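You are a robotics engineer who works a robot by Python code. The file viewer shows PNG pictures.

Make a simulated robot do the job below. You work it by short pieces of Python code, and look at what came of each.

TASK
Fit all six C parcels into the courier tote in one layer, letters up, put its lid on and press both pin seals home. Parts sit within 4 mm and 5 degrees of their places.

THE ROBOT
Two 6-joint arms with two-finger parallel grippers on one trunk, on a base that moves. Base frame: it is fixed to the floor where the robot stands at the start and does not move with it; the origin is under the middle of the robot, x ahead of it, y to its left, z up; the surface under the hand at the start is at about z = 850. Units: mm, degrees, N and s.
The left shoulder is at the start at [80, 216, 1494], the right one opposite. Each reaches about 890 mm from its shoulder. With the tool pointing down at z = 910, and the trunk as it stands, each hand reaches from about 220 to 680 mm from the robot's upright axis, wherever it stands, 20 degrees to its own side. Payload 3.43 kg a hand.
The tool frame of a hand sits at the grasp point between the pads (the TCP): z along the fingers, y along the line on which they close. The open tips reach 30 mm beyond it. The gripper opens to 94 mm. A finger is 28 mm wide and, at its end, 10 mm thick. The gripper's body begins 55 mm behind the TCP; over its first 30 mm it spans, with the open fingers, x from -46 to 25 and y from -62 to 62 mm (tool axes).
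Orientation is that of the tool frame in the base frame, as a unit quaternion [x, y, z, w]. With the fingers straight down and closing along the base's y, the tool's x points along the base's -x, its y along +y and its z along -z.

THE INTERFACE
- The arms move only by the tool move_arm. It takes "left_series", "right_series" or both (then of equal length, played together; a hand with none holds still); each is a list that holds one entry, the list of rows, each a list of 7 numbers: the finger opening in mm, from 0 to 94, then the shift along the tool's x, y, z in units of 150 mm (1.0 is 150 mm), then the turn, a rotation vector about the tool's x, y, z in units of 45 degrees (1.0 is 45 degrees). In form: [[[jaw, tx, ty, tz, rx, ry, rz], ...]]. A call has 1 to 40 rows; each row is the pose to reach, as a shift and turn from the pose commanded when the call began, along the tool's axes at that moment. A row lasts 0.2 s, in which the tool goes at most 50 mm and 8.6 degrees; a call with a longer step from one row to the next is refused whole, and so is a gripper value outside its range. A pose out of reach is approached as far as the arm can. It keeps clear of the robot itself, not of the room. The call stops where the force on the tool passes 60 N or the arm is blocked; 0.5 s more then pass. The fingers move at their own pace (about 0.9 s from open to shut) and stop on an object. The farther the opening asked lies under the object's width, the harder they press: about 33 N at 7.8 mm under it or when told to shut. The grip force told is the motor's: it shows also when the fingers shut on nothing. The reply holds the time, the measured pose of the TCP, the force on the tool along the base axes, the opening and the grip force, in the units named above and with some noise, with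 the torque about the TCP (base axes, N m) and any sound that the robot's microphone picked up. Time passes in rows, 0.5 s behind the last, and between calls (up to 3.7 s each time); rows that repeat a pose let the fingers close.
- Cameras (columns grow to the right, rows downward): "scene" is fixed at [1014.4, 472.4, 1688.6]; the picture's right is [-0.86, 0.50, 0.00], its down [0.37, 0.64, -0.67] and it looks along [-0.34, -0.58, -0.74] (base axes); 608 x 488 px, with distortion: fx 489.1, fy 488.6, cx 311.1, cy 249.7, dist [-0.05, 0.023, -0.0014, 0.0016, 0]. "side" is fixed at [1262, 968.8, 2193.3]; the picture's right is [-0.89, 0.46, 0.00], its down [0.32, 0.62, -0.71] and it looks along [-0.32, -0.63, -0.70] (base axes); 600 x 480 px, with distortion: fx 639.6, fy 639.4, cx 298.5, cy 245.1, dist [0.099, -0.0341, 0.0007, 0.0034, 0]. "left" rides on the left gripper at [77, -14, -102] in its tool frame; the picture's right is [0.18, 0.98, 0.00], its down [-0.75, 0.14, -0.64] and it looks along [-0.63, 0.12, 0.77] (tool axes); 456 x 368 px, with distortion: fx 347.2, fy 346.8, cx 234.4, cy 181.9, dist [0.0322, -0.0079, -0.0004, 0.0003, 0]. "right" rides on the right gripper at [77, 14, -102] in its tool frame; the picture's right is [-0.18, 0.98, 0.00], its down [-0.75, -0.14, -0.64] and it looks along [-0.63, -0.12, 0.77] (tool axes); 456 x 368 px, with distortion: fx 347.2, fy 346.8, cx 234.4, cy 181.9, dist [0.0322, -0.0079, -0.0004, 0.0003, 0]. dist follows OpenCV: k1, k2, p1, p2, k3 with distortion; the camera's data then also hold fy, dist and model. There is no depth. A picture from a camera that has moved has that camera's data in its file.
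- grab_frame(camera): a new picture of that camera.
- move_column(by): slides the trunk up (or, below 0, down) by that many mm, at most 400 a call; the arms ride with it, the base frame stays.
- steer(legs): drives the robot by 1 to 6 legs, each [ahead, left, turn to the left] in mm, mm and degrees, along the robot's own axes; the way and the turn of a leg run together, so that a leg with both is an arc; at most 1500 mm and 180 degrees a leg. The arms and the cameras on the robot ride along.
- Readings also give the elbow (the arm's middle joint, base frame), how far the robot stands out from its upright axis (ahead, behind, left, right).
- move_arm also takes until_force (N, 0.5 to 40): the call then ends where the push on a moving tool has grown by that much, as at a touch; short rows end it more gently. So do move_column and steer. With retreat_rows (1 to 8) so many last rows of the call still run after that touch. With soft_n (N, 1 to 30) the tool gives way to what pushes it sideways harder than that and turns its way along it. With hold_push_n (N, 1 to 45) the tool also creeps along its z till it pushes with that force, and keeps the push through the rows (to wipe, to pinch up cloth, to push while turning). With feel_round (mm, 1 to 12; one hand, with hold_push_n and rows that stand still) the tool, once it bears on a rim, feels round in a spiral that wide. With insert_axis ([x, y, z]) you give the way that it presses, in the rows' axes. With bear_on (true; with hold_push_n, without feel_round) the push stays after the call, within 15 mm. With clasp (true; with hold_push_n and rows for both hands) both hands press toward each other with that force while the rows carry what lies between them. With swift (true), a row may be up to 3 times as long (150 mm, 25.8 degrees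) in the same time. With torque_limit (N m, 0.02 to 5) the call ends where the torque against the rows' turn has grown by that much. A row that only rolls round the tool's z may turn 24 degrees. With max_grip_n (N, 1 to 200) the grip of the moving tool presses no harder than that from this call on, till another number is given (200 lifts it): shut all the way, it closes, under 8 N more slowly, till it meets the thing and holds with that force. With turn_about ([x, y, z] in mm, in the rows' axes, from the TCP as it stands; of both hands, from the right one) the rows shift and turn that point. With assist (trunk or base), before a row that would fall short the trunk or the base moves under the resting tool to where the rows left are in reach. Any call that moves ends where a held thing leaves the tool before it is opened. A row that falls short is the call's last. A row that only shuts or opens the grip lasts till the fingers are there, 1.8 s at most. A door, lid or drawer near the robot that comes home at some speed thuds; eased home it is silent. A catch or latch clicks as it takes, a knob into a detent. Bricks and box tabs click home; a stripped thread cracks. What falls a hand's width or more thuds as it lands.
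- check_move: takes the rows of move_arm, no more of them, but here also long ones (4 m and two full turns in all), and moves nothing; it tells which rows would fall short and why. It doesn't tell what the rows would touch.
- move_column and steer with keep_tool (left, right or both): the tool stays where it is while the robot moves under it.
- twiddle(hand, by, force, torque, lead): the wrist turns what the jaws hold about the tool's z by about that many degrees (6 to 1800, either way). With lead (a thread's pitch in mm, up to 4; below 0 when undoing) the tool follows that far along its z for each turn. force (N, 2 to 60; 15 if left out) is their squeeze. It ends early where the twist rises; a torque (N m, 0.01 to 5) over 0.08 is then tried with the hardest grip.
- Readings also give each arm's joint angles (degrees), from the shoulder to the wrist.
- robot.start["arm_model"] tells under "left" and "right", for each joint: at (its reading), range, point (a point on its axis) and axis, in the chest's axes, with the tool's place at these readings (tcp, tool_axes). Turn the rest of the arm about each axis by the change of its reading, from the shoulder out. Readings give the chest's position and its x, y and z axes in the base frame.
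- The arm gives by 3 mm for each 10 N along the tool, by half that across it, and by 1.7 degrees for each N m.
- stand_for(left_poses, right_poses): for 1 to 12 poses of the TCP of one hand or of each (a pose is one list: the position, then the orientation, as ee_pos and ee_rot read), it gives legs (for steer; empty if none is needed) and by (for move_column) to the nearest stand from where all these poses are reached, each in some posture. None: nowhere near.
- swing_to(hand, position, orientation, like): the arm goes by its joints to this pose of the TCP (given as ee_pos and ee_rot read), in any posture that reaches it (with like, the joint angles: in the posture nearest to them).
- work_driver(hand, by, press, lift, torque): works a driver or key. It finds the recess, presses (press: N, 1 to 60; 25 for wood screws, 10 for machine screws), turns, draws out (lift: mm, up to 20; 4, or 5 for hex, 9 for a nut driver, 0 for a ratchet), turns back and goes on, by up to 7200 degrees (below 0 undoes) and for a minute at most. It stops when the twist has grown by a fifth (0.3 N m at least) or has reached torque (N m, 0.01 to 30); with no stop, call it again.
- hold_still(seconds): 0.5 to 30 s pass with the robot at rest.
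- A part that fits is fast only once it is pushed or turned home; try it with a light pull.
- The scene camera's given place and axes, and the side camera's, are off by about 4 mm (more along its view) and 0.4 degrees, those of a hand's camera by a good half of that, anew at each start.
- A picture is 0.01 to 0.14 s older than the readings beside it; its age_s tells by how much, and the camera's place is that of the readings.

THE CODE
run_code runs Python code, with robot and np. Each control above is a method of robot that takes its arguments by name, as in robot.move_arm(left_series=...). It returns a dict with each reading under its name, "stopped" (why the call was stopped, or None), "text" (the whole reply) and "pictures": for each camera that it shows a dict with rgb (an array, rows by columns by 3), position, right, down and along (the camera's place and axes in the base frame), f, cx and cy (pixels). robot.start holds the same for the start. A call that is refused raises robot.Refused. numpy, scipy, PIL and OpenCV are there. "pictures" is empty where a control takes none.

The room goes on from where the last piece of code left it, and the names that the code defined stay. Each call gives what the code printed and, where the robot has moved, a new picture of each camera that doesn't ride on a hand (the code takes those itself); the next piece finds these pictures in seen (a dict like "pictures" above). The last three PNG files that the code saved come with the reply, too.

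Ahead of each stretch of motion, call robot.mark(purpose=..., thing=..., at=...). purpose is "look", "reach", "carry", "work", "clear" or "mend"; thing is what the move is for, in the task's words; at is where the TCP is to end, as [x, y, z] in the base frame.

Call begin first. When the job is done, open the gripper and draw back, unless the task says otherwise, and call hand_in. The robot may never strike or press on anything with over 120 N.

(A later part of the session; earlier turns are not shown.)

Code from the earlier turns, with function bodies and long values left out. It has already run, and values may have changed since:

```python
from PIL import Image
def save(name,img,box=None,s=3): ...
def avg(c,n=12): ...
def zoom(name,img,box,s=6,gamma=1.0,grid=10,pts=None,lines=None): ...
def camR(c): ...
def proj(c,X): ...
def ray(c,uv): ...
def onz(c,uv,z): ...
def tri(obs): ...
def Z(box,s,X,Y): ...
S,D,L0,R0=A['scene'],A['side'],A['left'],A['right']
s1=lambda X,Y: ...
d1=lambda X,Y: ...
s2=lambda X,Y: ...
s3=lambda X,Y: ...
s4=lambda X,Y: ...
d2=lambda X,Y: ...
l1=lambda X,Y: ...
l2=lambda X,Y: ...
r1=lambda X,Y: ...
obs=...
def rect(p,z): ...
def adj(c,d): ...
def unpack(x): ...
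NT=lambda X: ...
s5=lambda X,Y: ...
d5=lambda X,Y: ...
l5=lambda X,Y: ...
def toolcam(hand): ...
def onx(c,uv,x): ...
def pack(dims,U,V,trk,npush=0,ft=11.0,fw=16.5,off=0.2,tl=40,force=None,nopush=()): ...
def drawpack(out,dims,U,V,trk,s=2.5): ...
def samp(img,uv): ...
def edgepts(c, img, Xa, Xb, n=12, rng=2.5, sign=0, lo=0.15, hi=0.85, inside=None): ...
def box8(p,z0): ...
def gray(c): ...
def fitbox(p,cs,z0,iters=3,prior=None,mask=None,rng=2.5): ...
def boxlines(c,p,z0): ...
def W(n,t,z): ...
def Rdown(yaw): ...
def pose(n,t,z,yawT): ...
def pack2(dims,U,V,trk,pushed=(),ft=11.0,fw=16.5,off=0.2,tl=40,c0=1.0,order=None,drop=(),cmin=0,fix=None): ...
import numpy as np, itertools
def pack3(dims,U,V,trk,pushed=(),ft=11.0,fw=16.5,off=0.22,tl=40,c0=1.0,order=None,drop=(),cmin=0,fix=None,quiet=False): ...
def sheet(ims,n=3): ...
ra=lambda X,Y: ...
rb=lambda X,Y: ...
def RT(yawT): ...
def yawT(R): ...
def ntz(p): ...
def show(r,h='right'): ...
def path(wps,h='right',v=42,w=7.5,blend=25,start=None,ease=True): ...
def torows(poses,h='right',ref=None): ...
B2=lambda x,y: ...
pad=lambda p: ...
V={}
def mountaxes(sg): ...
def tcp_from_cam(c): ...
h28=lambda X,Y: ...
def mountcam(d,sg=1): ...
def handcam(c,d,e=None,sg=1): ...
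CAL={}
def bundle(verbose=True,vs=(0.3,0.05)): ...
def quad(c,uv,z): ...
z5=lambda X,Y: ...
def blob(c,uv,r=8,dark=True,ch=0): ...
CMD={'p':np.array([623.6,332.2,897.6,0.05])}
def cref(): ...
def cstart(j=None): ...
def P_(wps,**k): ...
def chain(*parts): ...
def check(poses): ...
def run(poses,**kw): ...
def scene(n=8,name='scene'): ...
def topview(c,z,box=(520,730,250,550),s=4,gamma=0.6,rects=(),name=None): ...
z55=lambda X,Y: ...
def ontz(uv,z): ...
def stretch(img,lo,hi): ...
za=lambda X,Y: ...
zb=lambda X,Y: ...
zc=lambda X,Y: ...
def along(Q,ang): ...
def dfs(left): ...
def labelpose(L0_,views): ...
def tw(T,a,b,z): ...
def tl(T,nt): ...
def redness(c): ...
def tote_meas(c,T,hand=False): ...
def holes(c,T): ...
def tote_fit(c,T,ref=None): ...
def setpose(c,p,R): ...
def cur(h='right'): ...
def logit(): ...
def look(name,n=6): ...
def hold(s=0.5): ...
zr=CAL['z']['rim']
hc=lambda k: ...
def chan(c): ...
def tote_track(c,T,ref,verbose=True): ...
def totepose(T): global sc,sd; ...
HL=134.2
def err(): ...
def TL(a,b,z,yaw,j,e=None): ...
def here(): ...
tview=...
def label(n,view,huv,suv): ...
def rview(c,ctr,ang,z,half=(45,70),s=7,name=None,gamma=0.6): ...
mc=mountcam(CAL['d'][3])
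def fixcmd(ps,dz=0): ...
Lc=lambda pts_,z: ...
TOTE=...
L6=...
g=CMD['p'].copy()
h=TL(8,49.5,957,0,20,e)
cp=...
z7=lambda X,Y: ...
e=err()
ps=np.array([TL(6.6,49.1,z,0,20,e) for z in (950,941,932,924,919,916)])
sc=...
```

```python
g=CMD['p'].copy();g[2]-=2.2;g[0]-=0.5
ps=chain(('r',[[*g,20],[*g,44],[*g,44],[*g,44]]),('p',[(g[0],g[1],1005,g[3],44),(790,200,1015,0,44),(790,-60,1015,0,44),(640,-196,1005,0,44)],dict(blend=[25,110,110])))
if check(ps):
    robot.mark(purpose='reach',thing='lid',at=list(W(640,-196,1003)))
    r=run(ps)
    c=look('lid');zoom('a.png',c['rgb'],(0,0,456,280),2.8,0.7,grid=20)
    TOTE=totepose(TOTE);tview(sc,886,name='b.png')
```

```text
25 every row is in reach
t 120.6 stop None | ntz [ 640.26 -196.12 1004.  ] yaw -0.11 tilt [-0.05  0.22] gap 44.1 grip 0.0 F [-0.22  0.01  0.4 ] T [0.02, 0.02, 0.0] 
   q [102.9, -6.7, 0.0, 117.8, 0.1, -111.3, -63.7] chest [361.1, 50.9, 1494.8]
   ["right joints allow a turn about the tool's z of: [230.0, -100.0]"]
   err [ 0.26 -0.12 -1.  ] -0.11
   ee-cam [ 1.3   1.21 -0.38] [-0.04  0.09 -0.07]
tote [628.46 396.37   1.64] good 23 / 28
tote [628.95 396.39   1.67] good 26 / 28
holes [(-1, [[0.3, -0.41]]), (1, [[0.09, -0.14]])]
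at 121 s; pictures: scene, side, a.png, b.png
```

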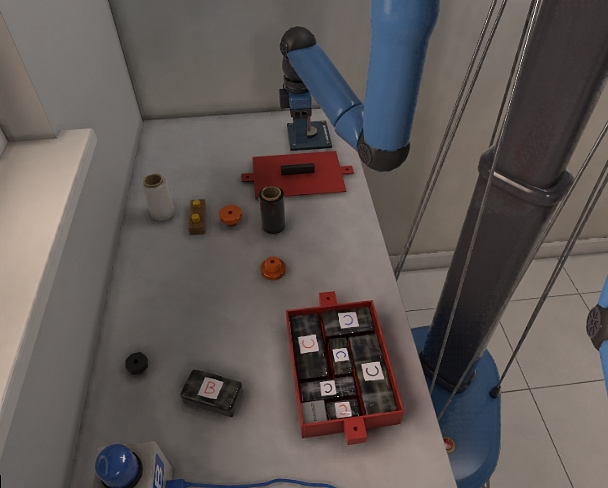

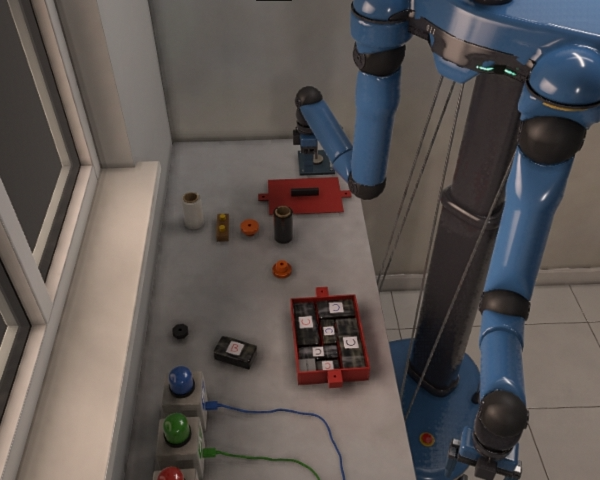

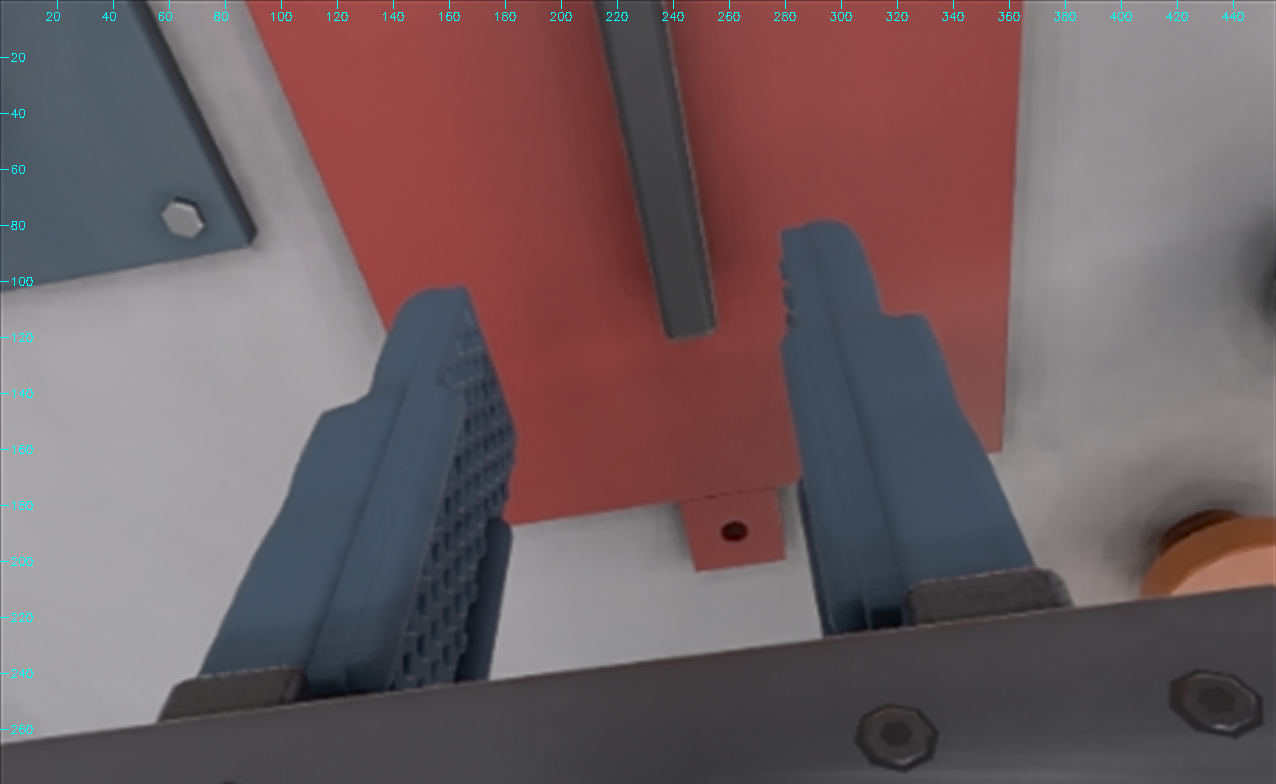

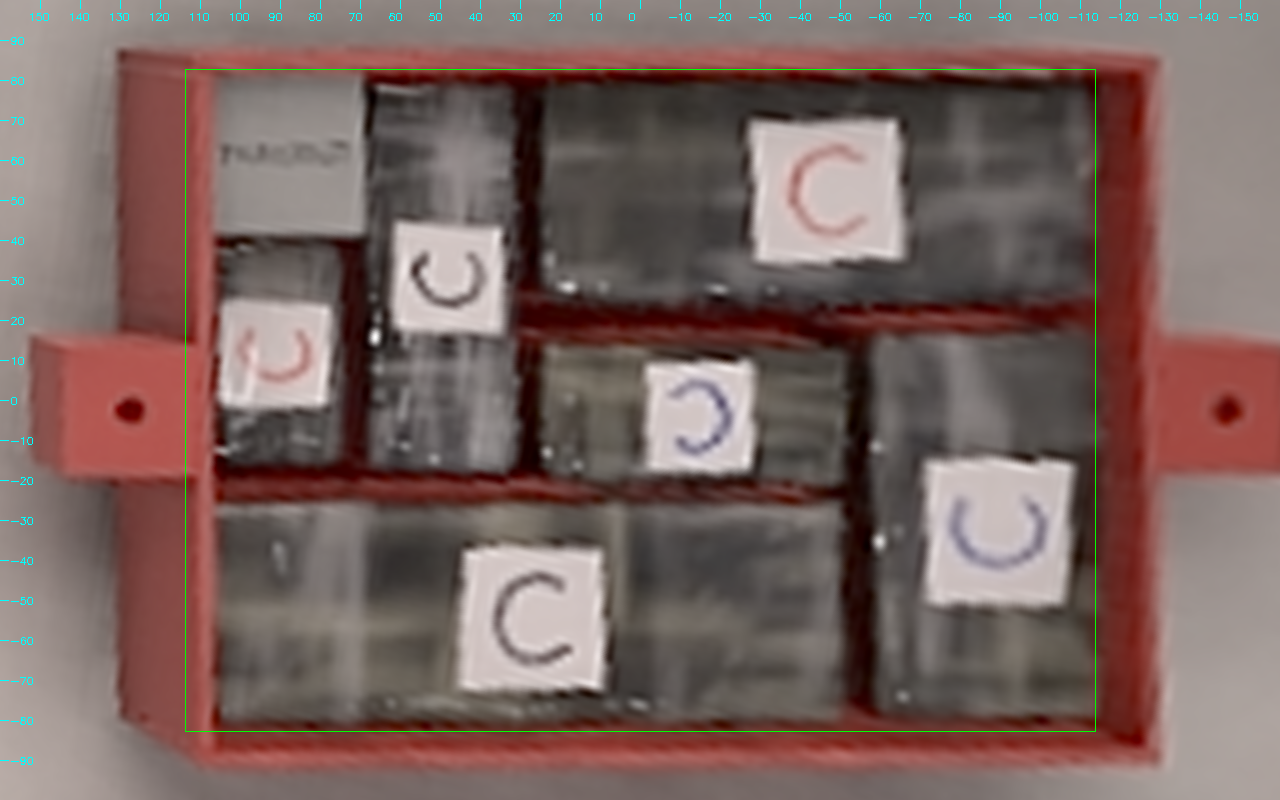

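```python
cl=V['lid']
obs['lidh1'].append(('lid',h28(734,531)));obs['lide1'].append(('lid',h28(696,572)));obs['lide2'].append(('lid',h28(785,559)));obs['lidc1'].append(('lid',h28(1002,451)));obs['bolt'].append(('lid',h28(183,218)))
obs['pin2'].append(('p5',Z((0,0),8,238,625)))
bundle();X=CAL['X'];C=CAL['C'];zl=CAL['z']['lid'];zr=CAL['z']['rim']
for k in ['lidh1','lidh2','lide1','lide2','lidc1','lidc2','lidc3','lidc4','pin1','pin2','holeA','holeB']: print(k,ntz(X[k]))
print('handle far top',tri([(C['R0'],r1(647,527)),(C['lid'],h28(691,336)),(C['S'],s4(357,397))]))
for z in (875,878,881): print(z,NT(onz(C['lid'],[h28(594,2),h28(668,2),h28(665,335),h28(717,328),h28(691,338)],z)).tolist(),NT(onz(C['R0'],[r1(714,124),r1(647,527)],z)).tolist())
print('base near',NT(onz(C['R0'],[r1(720,81)],zl)),'S base',NT(onz(C['S'],[s4(361,456),s4(591,439)],zl)))
for z in (875,878,881): print(z,'S top back',NT(onz(C['S'],[s4(357,391),s4(588,373)],z)).tolist())
zoom('a.png',cl['rgb'],(220,150,310,220),12,0.7)
zoom('b.png',R0['rgb'],(140,180,230,240),12,0.7)
```

```text
cost 43.14042655221161 445
[[-3.33 -2.53 -3.08 -0.04  0.15 -0.23]
 [-0.24 -1.58  0.76 -0.03  0.1  -0.12]
 [-0.92 -0.57  1.27 -0.03  0.12 -0.1 ]
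 [-3.25  2.65  1.62  0.06 -0.1  -0.08]]
{'rim': np.float64(902.85), 'table': np.float64(851.73), 'lid': np.float64(857.67), 'pin': np.float64(885.69)} [ 0.89 29.37 13.82]
{'R0': array([-0.16, -0.15,  0.02, -0.02,  0.01, -0.03]), 'h3': array([-0.04,  0.16, -0.15,  0.02,  0.01,  0.  ]), 'lid': array([ 0.18,  0.09, -0.03,  0.01, -0.01,  0.03]), 'p1': array([-0.01,  0.01, -0.01,  0.  , -0.  , -0.  ]), 'p2': array([ 0.12, -0.07,  0.03, -0.01, -0.01, -0.01]), 'p3': array([ 0.02,  0.23,  0.14,  0.03, -0.01,  0.01]), 'p3g': array([-0.32, -0.04, -0.14, -0.01,  0.02,  0.  ]), 'p4': array([-0.06,  0.05, -0.04,  0.  ,  0.01,  0.  ]), 'p5': array([ 0.07, -0.01, -0.01,  0.  , -0.01, -0.  ]), 'p6': array([ 0.09, -0.08,  0.08, -0.01, -0.01, -0.  ]), 're3': array([-0.32, -0.07,  0.02, -0.01,  0.02, -0.02]), 're3g': array([ 0.05, -0.28,  0.37, -0.02, -0.01,  0.  ]), 's3': array([ 0.17,  0.1 , -0.05,  0.01, -0.01,  0.01])}
S rms 0.16 []
D rms 0.17 []
L0 rms 0.3 []
h3 rms 0.11 []
s3 rms 0.12 []
re3 rms 0.06 []
re3g rms 0.13 []
R0 rms 0.1 []
lid rms 0.15 []
p5 rms 0.07 []
p1 rms 0.09 []
p3 rms 0.12 []
p3g rms 0.06 []
p2 rms 0.06 []
p4 rms 0.07 []
p6 rms 0.07 []
lidh1 [ 783.9  -193.34  857.75]
lidh2 [ 515.71 -195.41  857.67]
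lide1 [ 800.25 -208.85  857.73]
lide2 [ 800.08 -177.38  857.64]
lidc1 [ 766.48 -105.85  857.62]
lidc2 [ 766.97 -279.42  857.68]
lidc3 [ 533.56 -280.51  857.67]
lidc4 [ 532.15 -106.42  857.67]
pin1 [909.25 -77.18 885.69]
pin2 [909.66 -27.17 885.69]
holeA [626.   264.07 902.77]
holeB [625.7  532.33 902.98]
handle far top (array([ 555.53, -457.62,  883.94]), [array([-0.5, -0.5]), array([0.6, 0.7]), array([0.1, 0. ])])
875 [[614.5419098653593, -201.46823158886198], [617.4492014995593, -185.99505134765204], [696.1346835772476, -200.9645395131336], [696.6425282410123, -187.00694064036932], [698.3289008650722, -194.28559695161695]] [[607.8743648765216, -194.3692451893071], [700.1718062266048, -192.78046935935242]]
878 [[613.9159586534416, -201.18074286574017], [616.7852325454556, -185.90990055660757], [694.4417692169695, -200.68363741353826], [694.9429729551144, -186.90855768995047], [696.6072934125127, -194.09203329216737]] [[606.915486763617, -194.38509942675591], [697.9789834692683, -192.81756428774452]]
881 [[613.290007441524, -200.89325414261836], [616.1212635913517, -185.824749765563], [692.7488548566913, -200.40273531394297], [693.2434176692166, -186.81017473953156], [694.8856859599532, -193.8984696327177]] [[605.9566086507124, -194.4009536642048], [695.7861607119318, -192.8546592161367]]
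base near [[ 605.36 -194.62]] S base [[ 693.39 -191.06]
 [ 605.   -191.24]]
875 S top back [[692.8801036263113, -208.7563491157607], [604.0535566276275, -209.72344418662038]]
878 S top back [[693.0323434842483, -204.87748984643358], [604.534571709677, -205.84100539169637]]
881 S top back [[693.184583342185, -200.99863057710658], [605.0155867917266, -201.95856659677239]]
at 121 s; pictures: a.png, b.png
```

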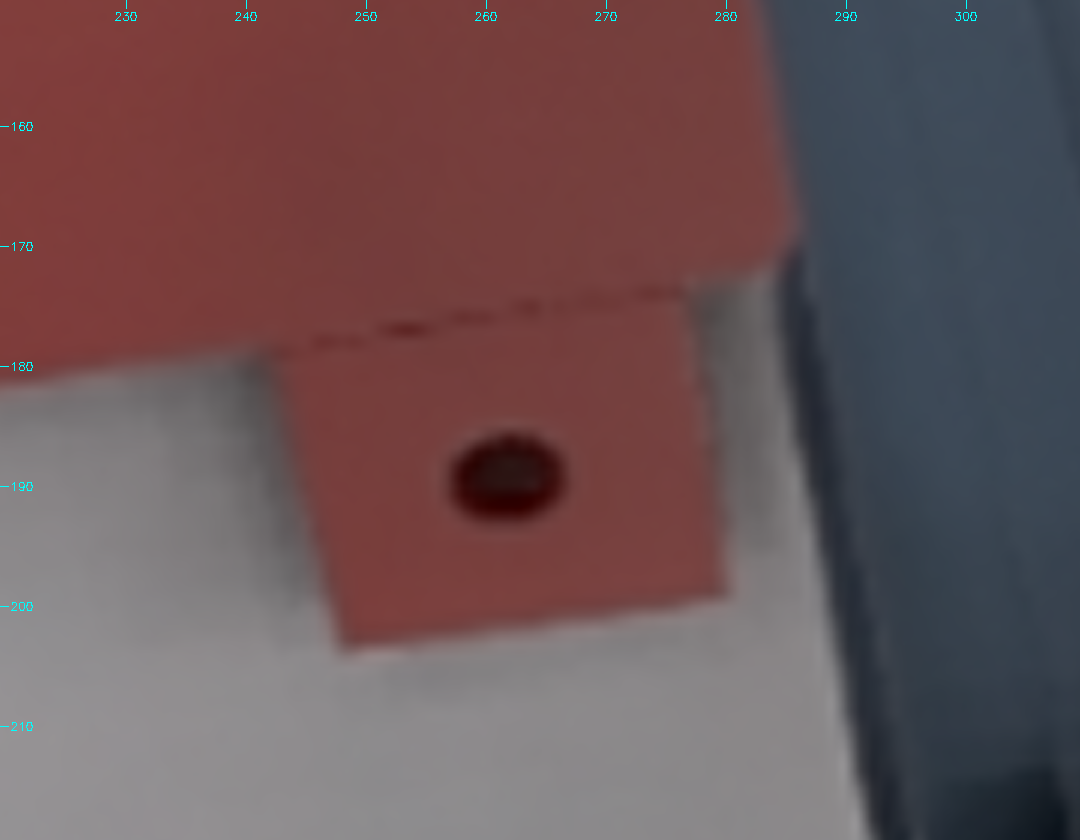

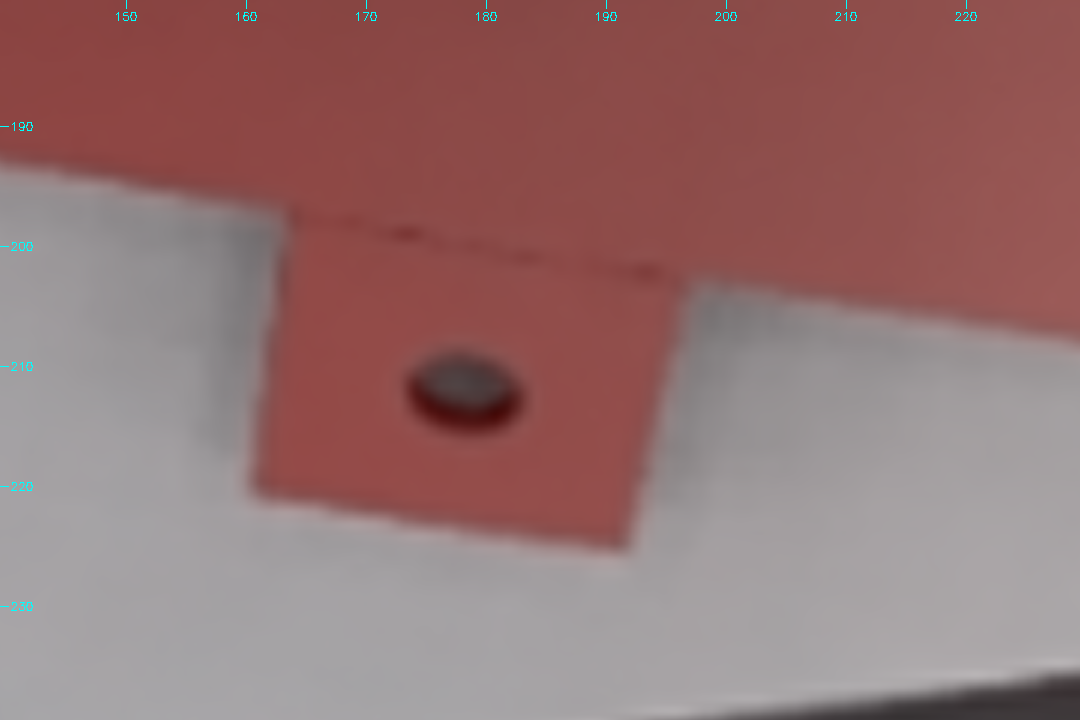

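```python
g=(649.8-0.3,-194.0-0.3,892.8,0.45)
ps=chain(('p',[(g[0],g[1],950,g[3],38),(*g,38)],dict(blend=25,v=36)),('r',[[*g,0]]))
if check(ps):
    robot.mark(purpose='reach',thing='lid',at=list(W(649.8,-194,892)))
    r=run(ps,max_grip_n=200)
    c=look('lidg');zoom('a.png',c['rgb'],(0,0,456,280),2.8,0.7,grid=20)
    sc=scene();zoom('b.png',sc['rgb'],(230,110,380,230),7,0.7)
```

```text
6 every row is in reach
t 122.9 stop None | ntz [ 649.12 -193.18  893.1 ] yaw 0.36 tilt [-0.02  0.11] gap 13.4 grip 32.7 F [ 0.11 -0.5   0.  ] T [-0.05, 0.01, -0.03] 
   q [101.3, -7.9, 0.0, 98.9, 0.0, -91.2, -62.6] chest [361.2, 50.9, 1494.8]
   ["right joints allow a turn about the tool's z of: [230.0, -110.0]"]
   err [-0.38  1.12  0.3 ] -0.09
   ee-cam [-0.84  0.42 -0.81] [ 0.08 -0.02 -0.  ]
at 123 s; pictures: scene, side, a.png, b.png
```

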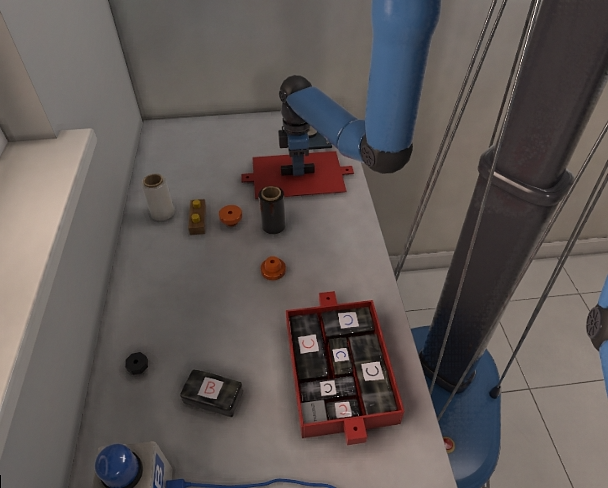

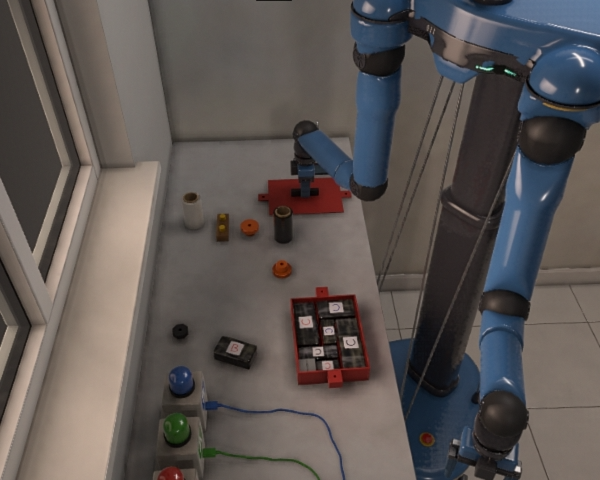

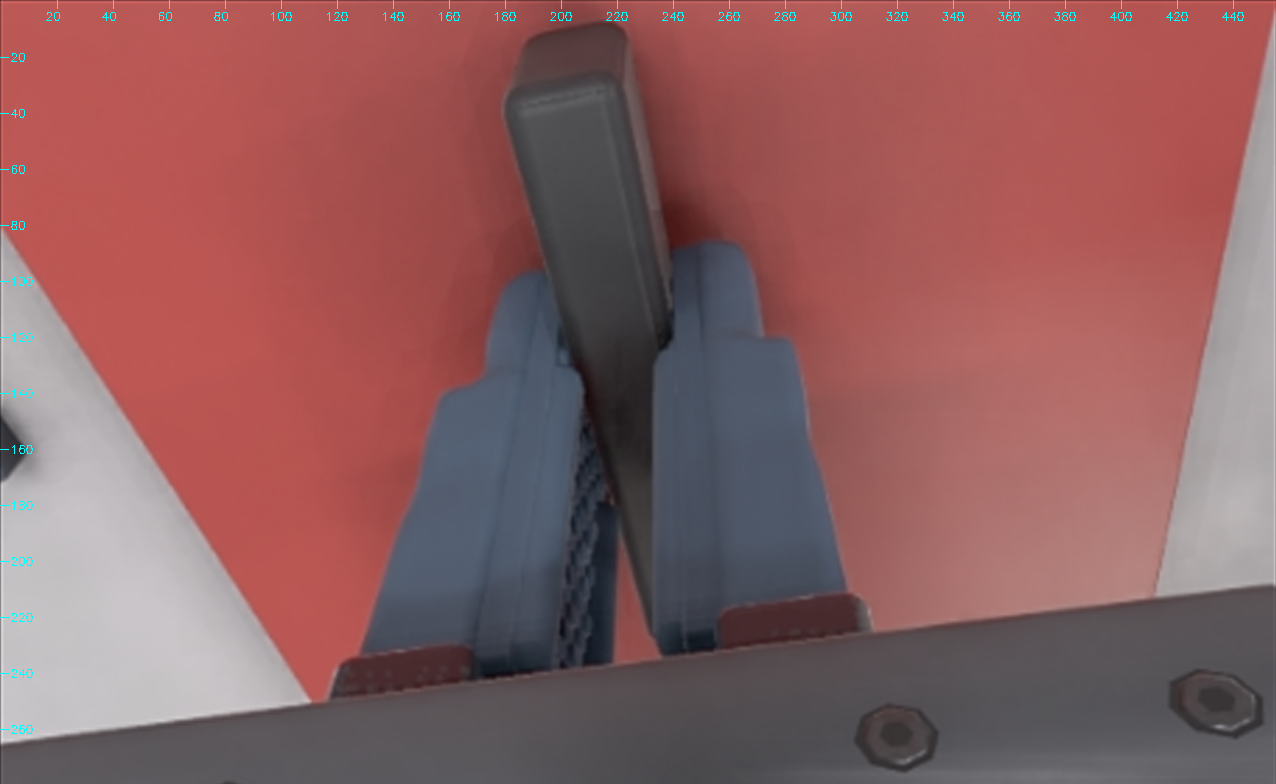

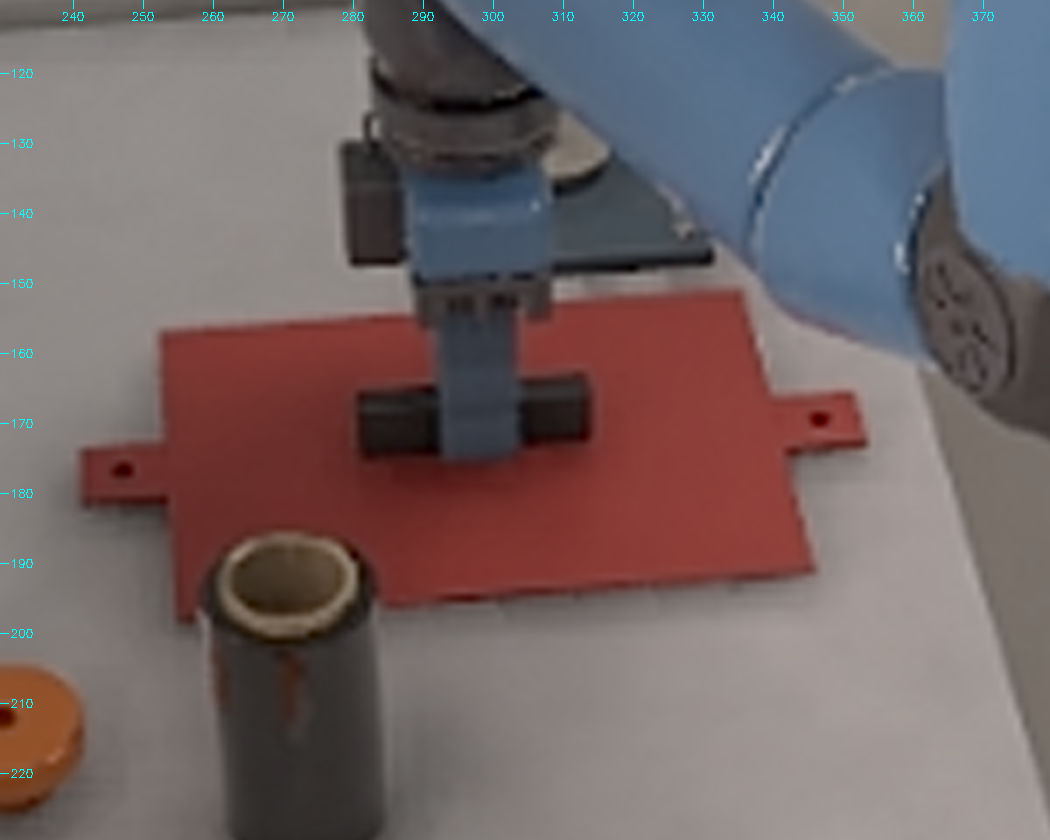

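```python
import inspect
T2=totepose(TOTE);print(T2,TOTE)
Image.fromarray(np.clip(sc['rgb'],0,255).astype(np.uint8)).resize((1216,976),Image.BICUBIC).save('s.png')
c=look('lidg2')
Image.fromarray(np.clip(255*(np.clip(c['rgb'],0,255)/255)**0.7,0,255).astype(np.uint8)).resize((1140,920),Image.BICUBIC).save('a.png')
```

```text
tote [628.46 396.37   1.64] good 23 / 28
tote [628.96 396.36   1.68] good 26 / 28
holes [(-1, [[0.09, -0.34]]), (1, [[0.11, -0.22]])]
[628.61 396.37   1.65] [628.61 396.37   1.65]
   ee-cam [-0.84  0.42 -0.81] [ 0.08 -0.02 -0.  ]
at 123 s; pictures: s.png, a.png
```

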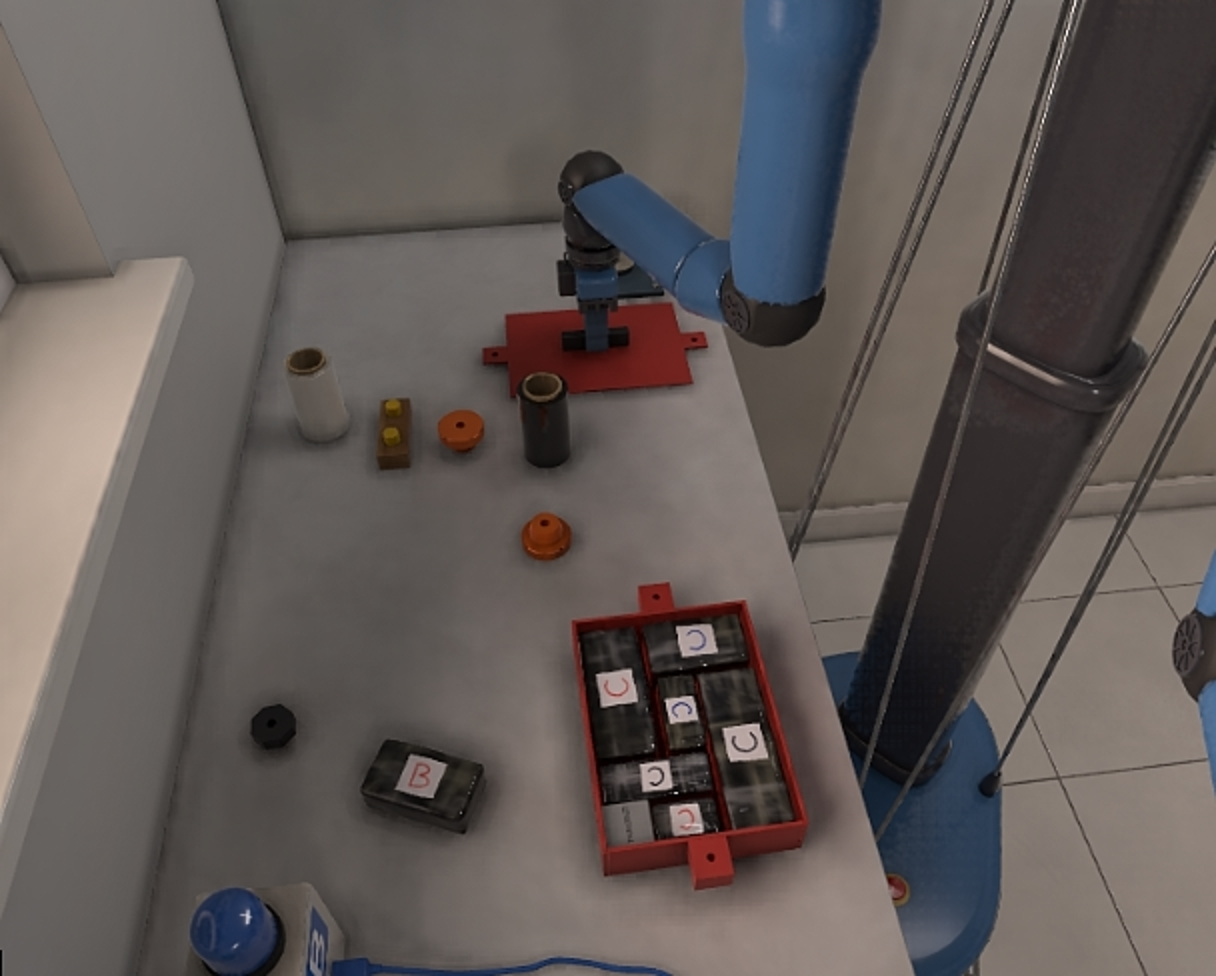

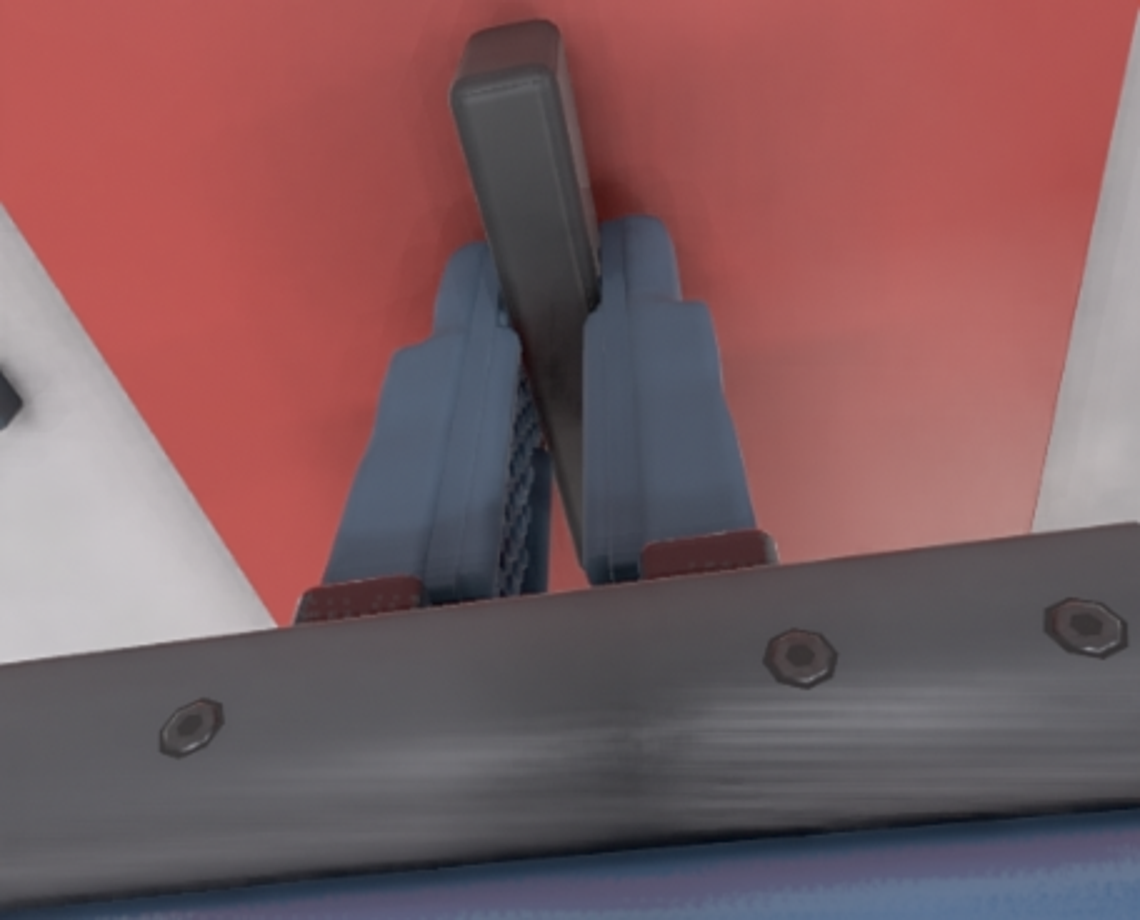

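```python
zoom('a.png',sc['rgb'],(270,280,420,455),6,0.6,grid=20)
e=np.array([1.0,1.2,0.5,0])
end=TL(0,-0.7,952,90,0,e)
ps=chain(('p',[(652,-194,1012,0.45,0),(760,-90,1015,20,0),(775,150,1012,60,0),(end[0],end[1],990,end[3],0),end],dict(blend=[45,90,90,25],v=40)))
print(np.round(ps,1));check(ps)
```

```text
[[ 649.9 -194.2  913.9    0.4    0. ]
 [ 650.7 -194.2  952.2    0.4    0. ]
 [ 654.6 -191.1  989.9    1.     0. ]
 [ 676.  -170.9 1011.7    4.8    0. ]
 [ 703.6 -144.3 1013.4    9.8    0. ]
 [ 728.6 -115.4 1014.1   15.1    0. ]
 [ 747.2  -82.  1014.3   21.1    0. ]
 [ 759.   -45.5 1014.3   27.3    0. ]
 [ 764.9   -7.7 1014.    33.7    0. ]
 [ 767.5   30.6 1013.5   40.1    0. ]
 [ 769.6   68.9 1013.    46.5    0. ]
 [ 768.6  107.1 1012.1   52.6    0. ]
 [ 762.4  144.9 1010.6   58.5    0. ]
 [ 750.9  181.4 1008.6   63.8    0. ]
 [ 734.7  216.  1006.    68.5    0. ]
 [ 715.3  249.  1003.1   72.8    0. ]
 [ 695.6  281.7 1000.1   77.1    0. ]
 [ 675.9  314.5  997.2   81.3    0. ]
 [ 656.1  347.2  994.3   85.5    0. ]
 [ 636.4  379.9  990.6   89.8    0. ]
 [ 627.6  394.5  964.9   91.6    0. ]
 [ 627.6  394.5  951.5   91.6    0. ]]
22 every row is in reach
at 123 s; pictures: scene, side, a.png
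```

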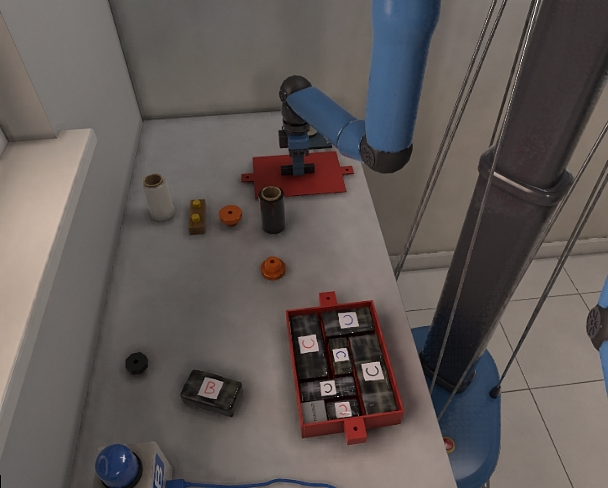

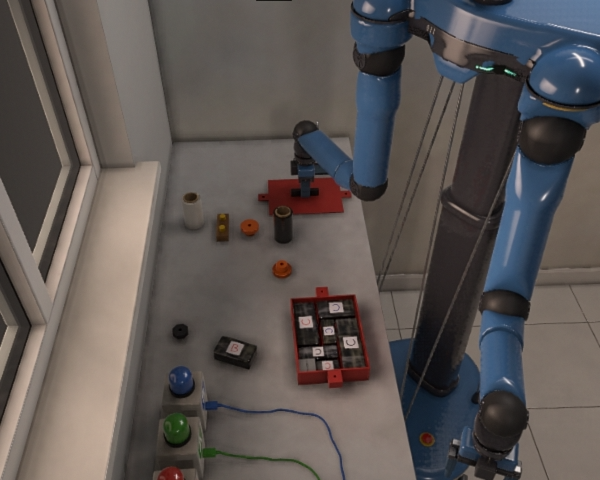

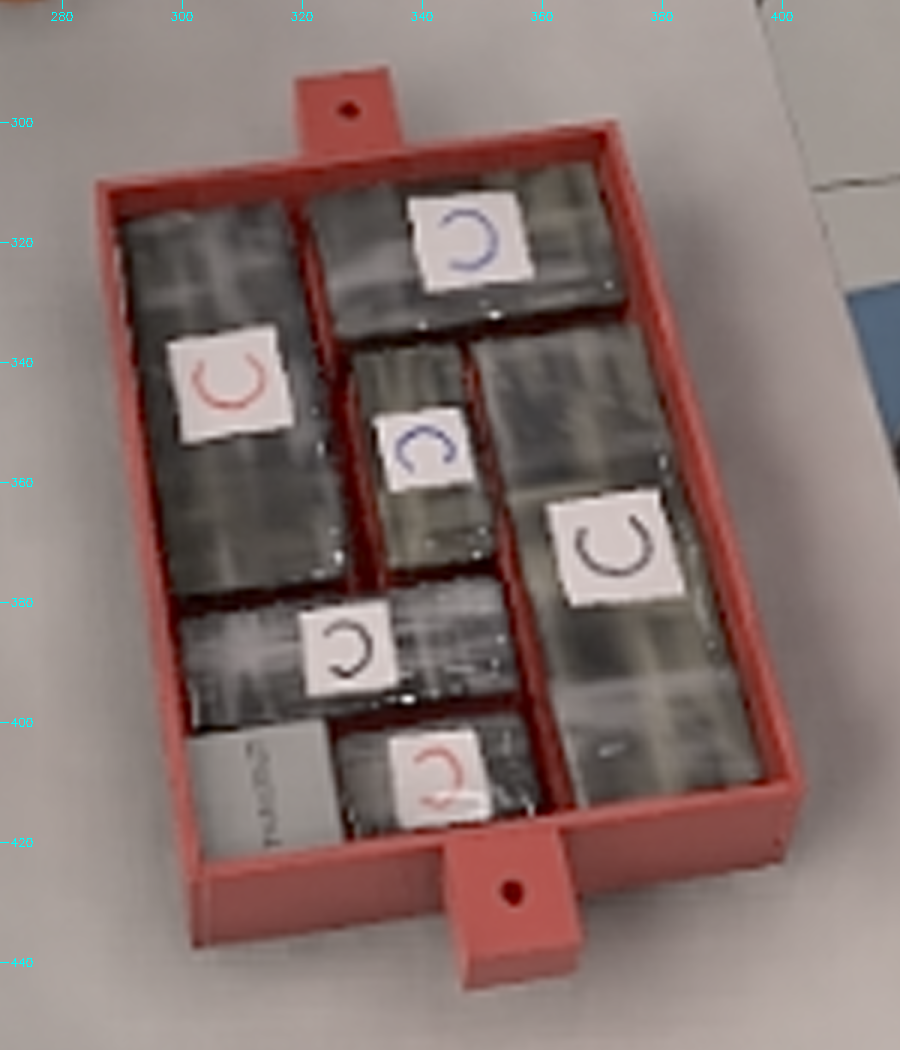

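```python
ps=chain(('p',[(652,-194,1016,0.45,0),(765,-90,1018,20,0),(775,150,1014,60,0),(end[0],end[1],990,end[3],0),end],dict(blend=[40,90,90,25],v=38)))
if check(ps):
    robot.mark(purpose='carry',thing='tote lid',at=list(map(float,W(*end[:3]))))
    r=run(ps)
    print(here())
    sc=scene();sd=scene(8,'side');c=look('lidh')
    zoom('a.png',sc['rgb'],(260,250,430,455),5,0.6,grid=20)
    zoom('b.png',sd['rgb'],(270,265,390,400),7,0.6,grid=20)
    Image.fromarray(np.clip(255*(np.clip(c['rgb'],0,255)/255)**0.7,0,255).astype(np.uint8)).resize((1140,920),Image.BICUBIC).save('c.png')
```

```text
23 every row is in reach
t 128.0 stop None | ntz [628.73 394.88 949.6 ] yaw 91.57 tilt [-0.16 -0.04] gap 13.3 grip 32.4 F [ 1.24  0.66 -1.2 ] T [0.0, 0.0, 0.01] 
   q [-30.3, -2.1, 0.0, 103.3, 0.1, -101.3, -22.3] chest [361.4, 50.7, 1494.8]
   ["right joints allow a turn about the tool's z of: [190.0, -150.0]"]
   err [ 1.1   0.41 -1.9 ] -0.08
[  0.07  -1.49 949.6   89.92]
   ee-cam [ 1.13 -0.21  0.84] [-0.13 -0.01  0.09]
at 128 s; pictures: scene, side, a.png, b.png, c.png
```

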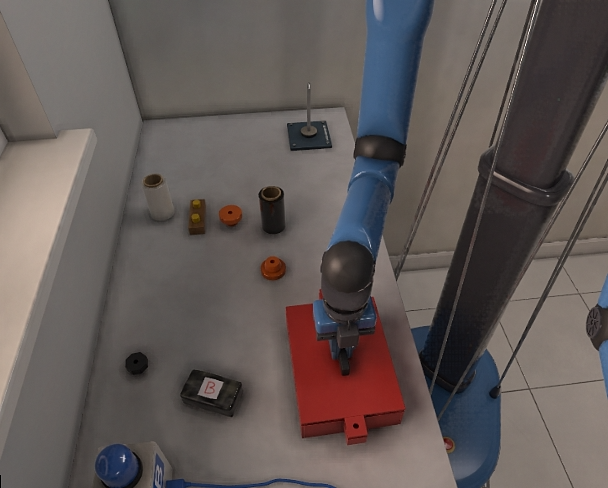

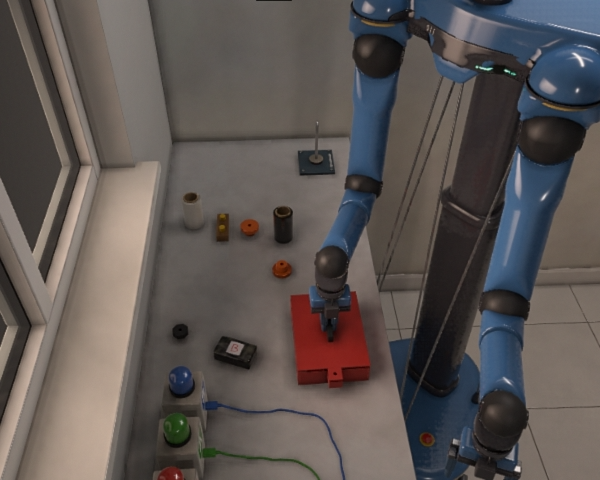

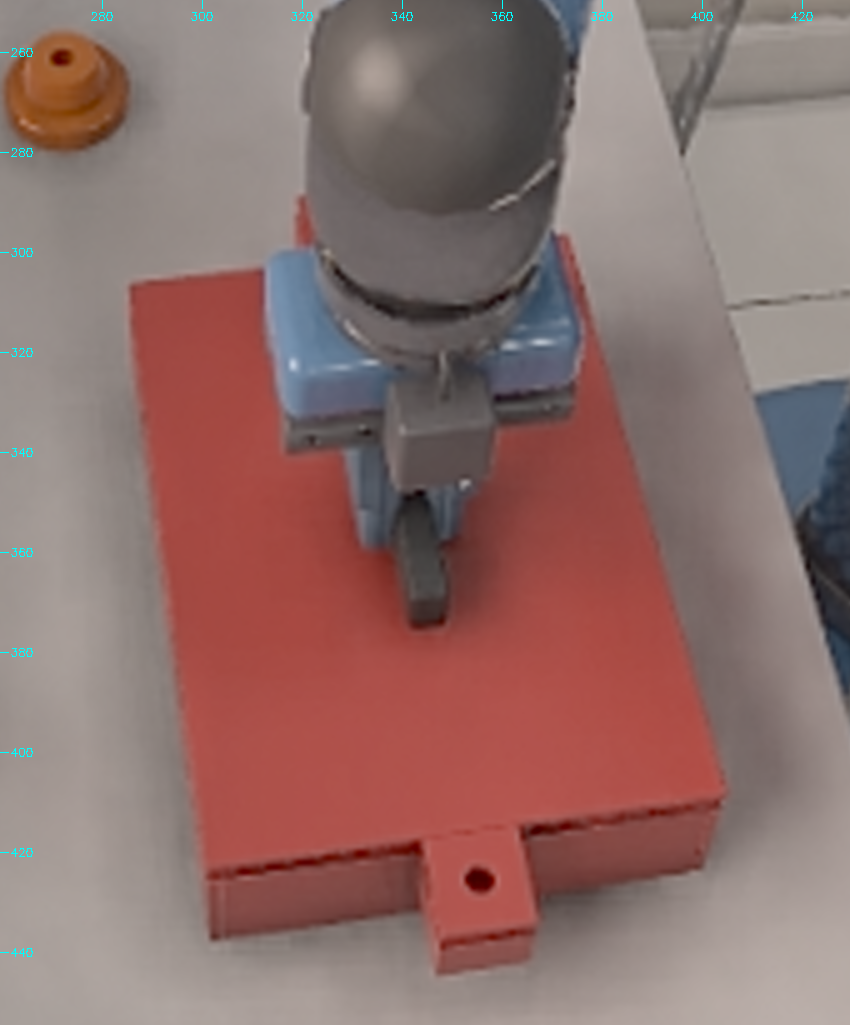

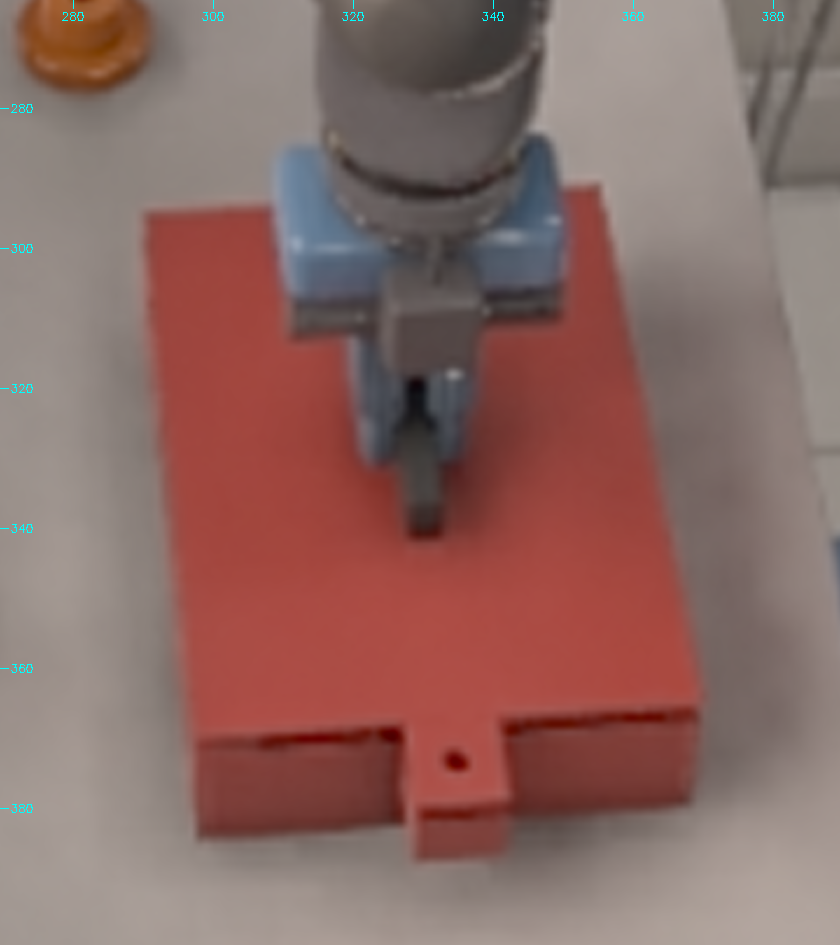

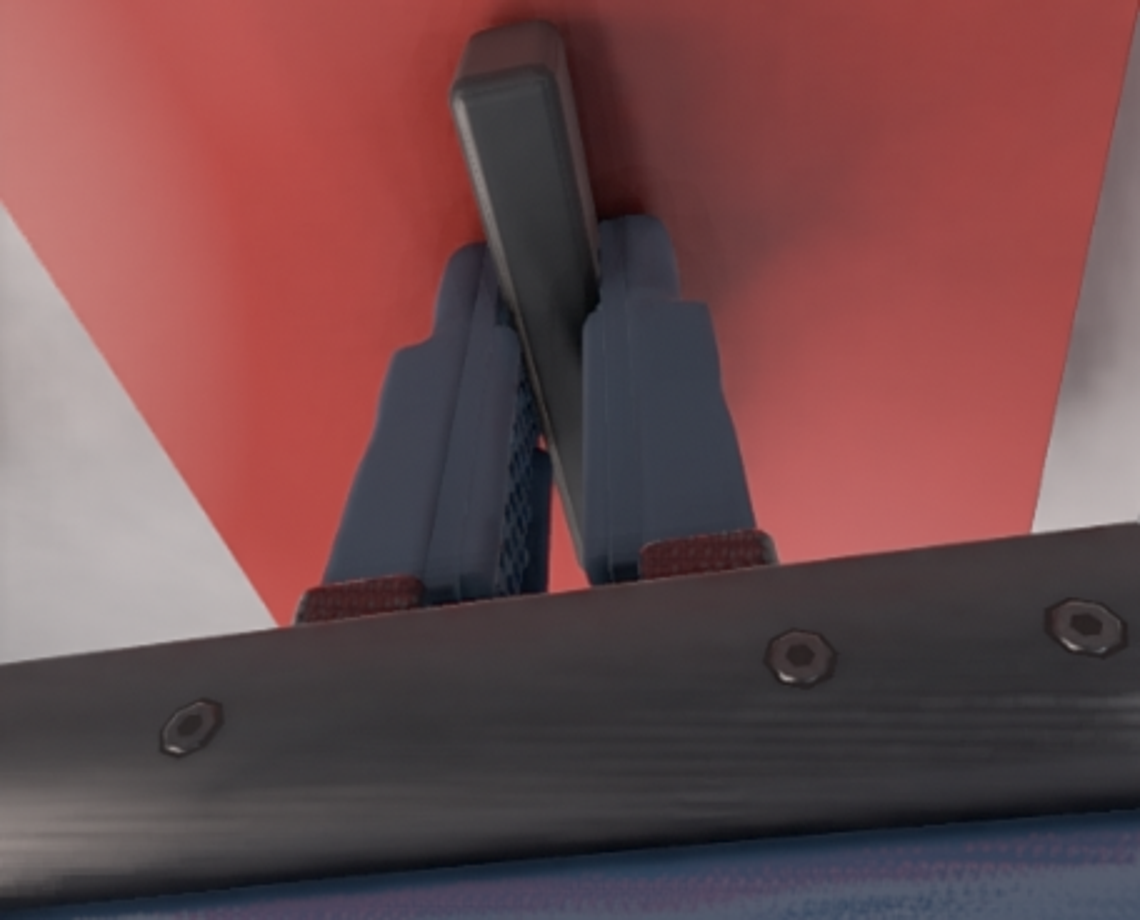

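```python
zl=cur()[0][2]-35.4
print(zl)
tview(sc,zl,s=4,box=(-110,110,-165,165),name='a.png',rects=[(-86.9,86.9,-117.7,117.7),(-4,4,130.2,138.2)])
def edge_off(c,T,z,side,rng,pos):
    I=c['rgb'];red=(I[...,0]-I[...,1]).astype(float);G=I[...,1].astype(float);out=[]
    for s in rng:
        d=np.arange(-7,7.01,.25)
        if side[0]=='a': sg=1 if side[1]=='+' else -1;P_=tw(T,sg*(pos+d),np.full_like(d,s),z)
        else: sg=1 if side[1]=='+' else -1;P_=tw(T,np.full_like(d,s),sg*(pos+d),z)
        v=samp(G,proj(c,P_));lo,hi=v[:6].mean(),v[-6:].mean()
        fr=((v-lo)/(hi-lo)).clip(-.2,1.2);out.append((s,round(float(sg*(pos+d[-1]+.125-fr.sum()*.25)),2)))
    return out
for nm,c in (('scene',sc),('side',sd)):
    print(nm,'a+',edge_off(c,TOTE,zl,'a+',range(-100,101,40),86.9))
    print(nm,'a-',edge_off(c,TOTE,zl,'a-',range(-100,101,40),86.9))
    print(nm,'b-',edge_off(c,TOTE,zl,'b-',(-75,65,75),117.7))
    uv=proj(c,tw(TOTE,0,HL,zl))[0];u2,ar=blob(c,uv,5);u2,ar=blob(c,u2,5);print(nm,'hole',tl(TOTE,NT(onz(c,u2,zl))),ar)
```

```text
914.2
scene a+ [(-100, 87.56), (-60, 88.2), (-20, 88.0), (20, 87.46), (60, 88.24), (100, 87.99)]
scene a- [(-100, -87.38), (-60, -90.0), (-20, -87.92), (20, -87.81), (60, -87.59), (100, -87.34)]
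scene b- [(-75, -113.2), (65, -118.21), (75, -118.24)]
scene hole [[ -0.09 133.99]] 22.564211186945947
side a+ [(-100, 87.68), (-60, 88.55), (-20, 88.59), (20, 88.83), (60, 88.88), (100, 88.94)]
side a- [(-100, -87.4), (-60, -87.1), (-20, -87.6), (20, -87.22), (60, -87.35), (100, -87.1)]
side b- [(-75, -117.92), (65, -118.04), (75, -118.03)]
side hole [[  0.11 134.06]] 8.483870967741936
at 128 s; pictures: a.png
```

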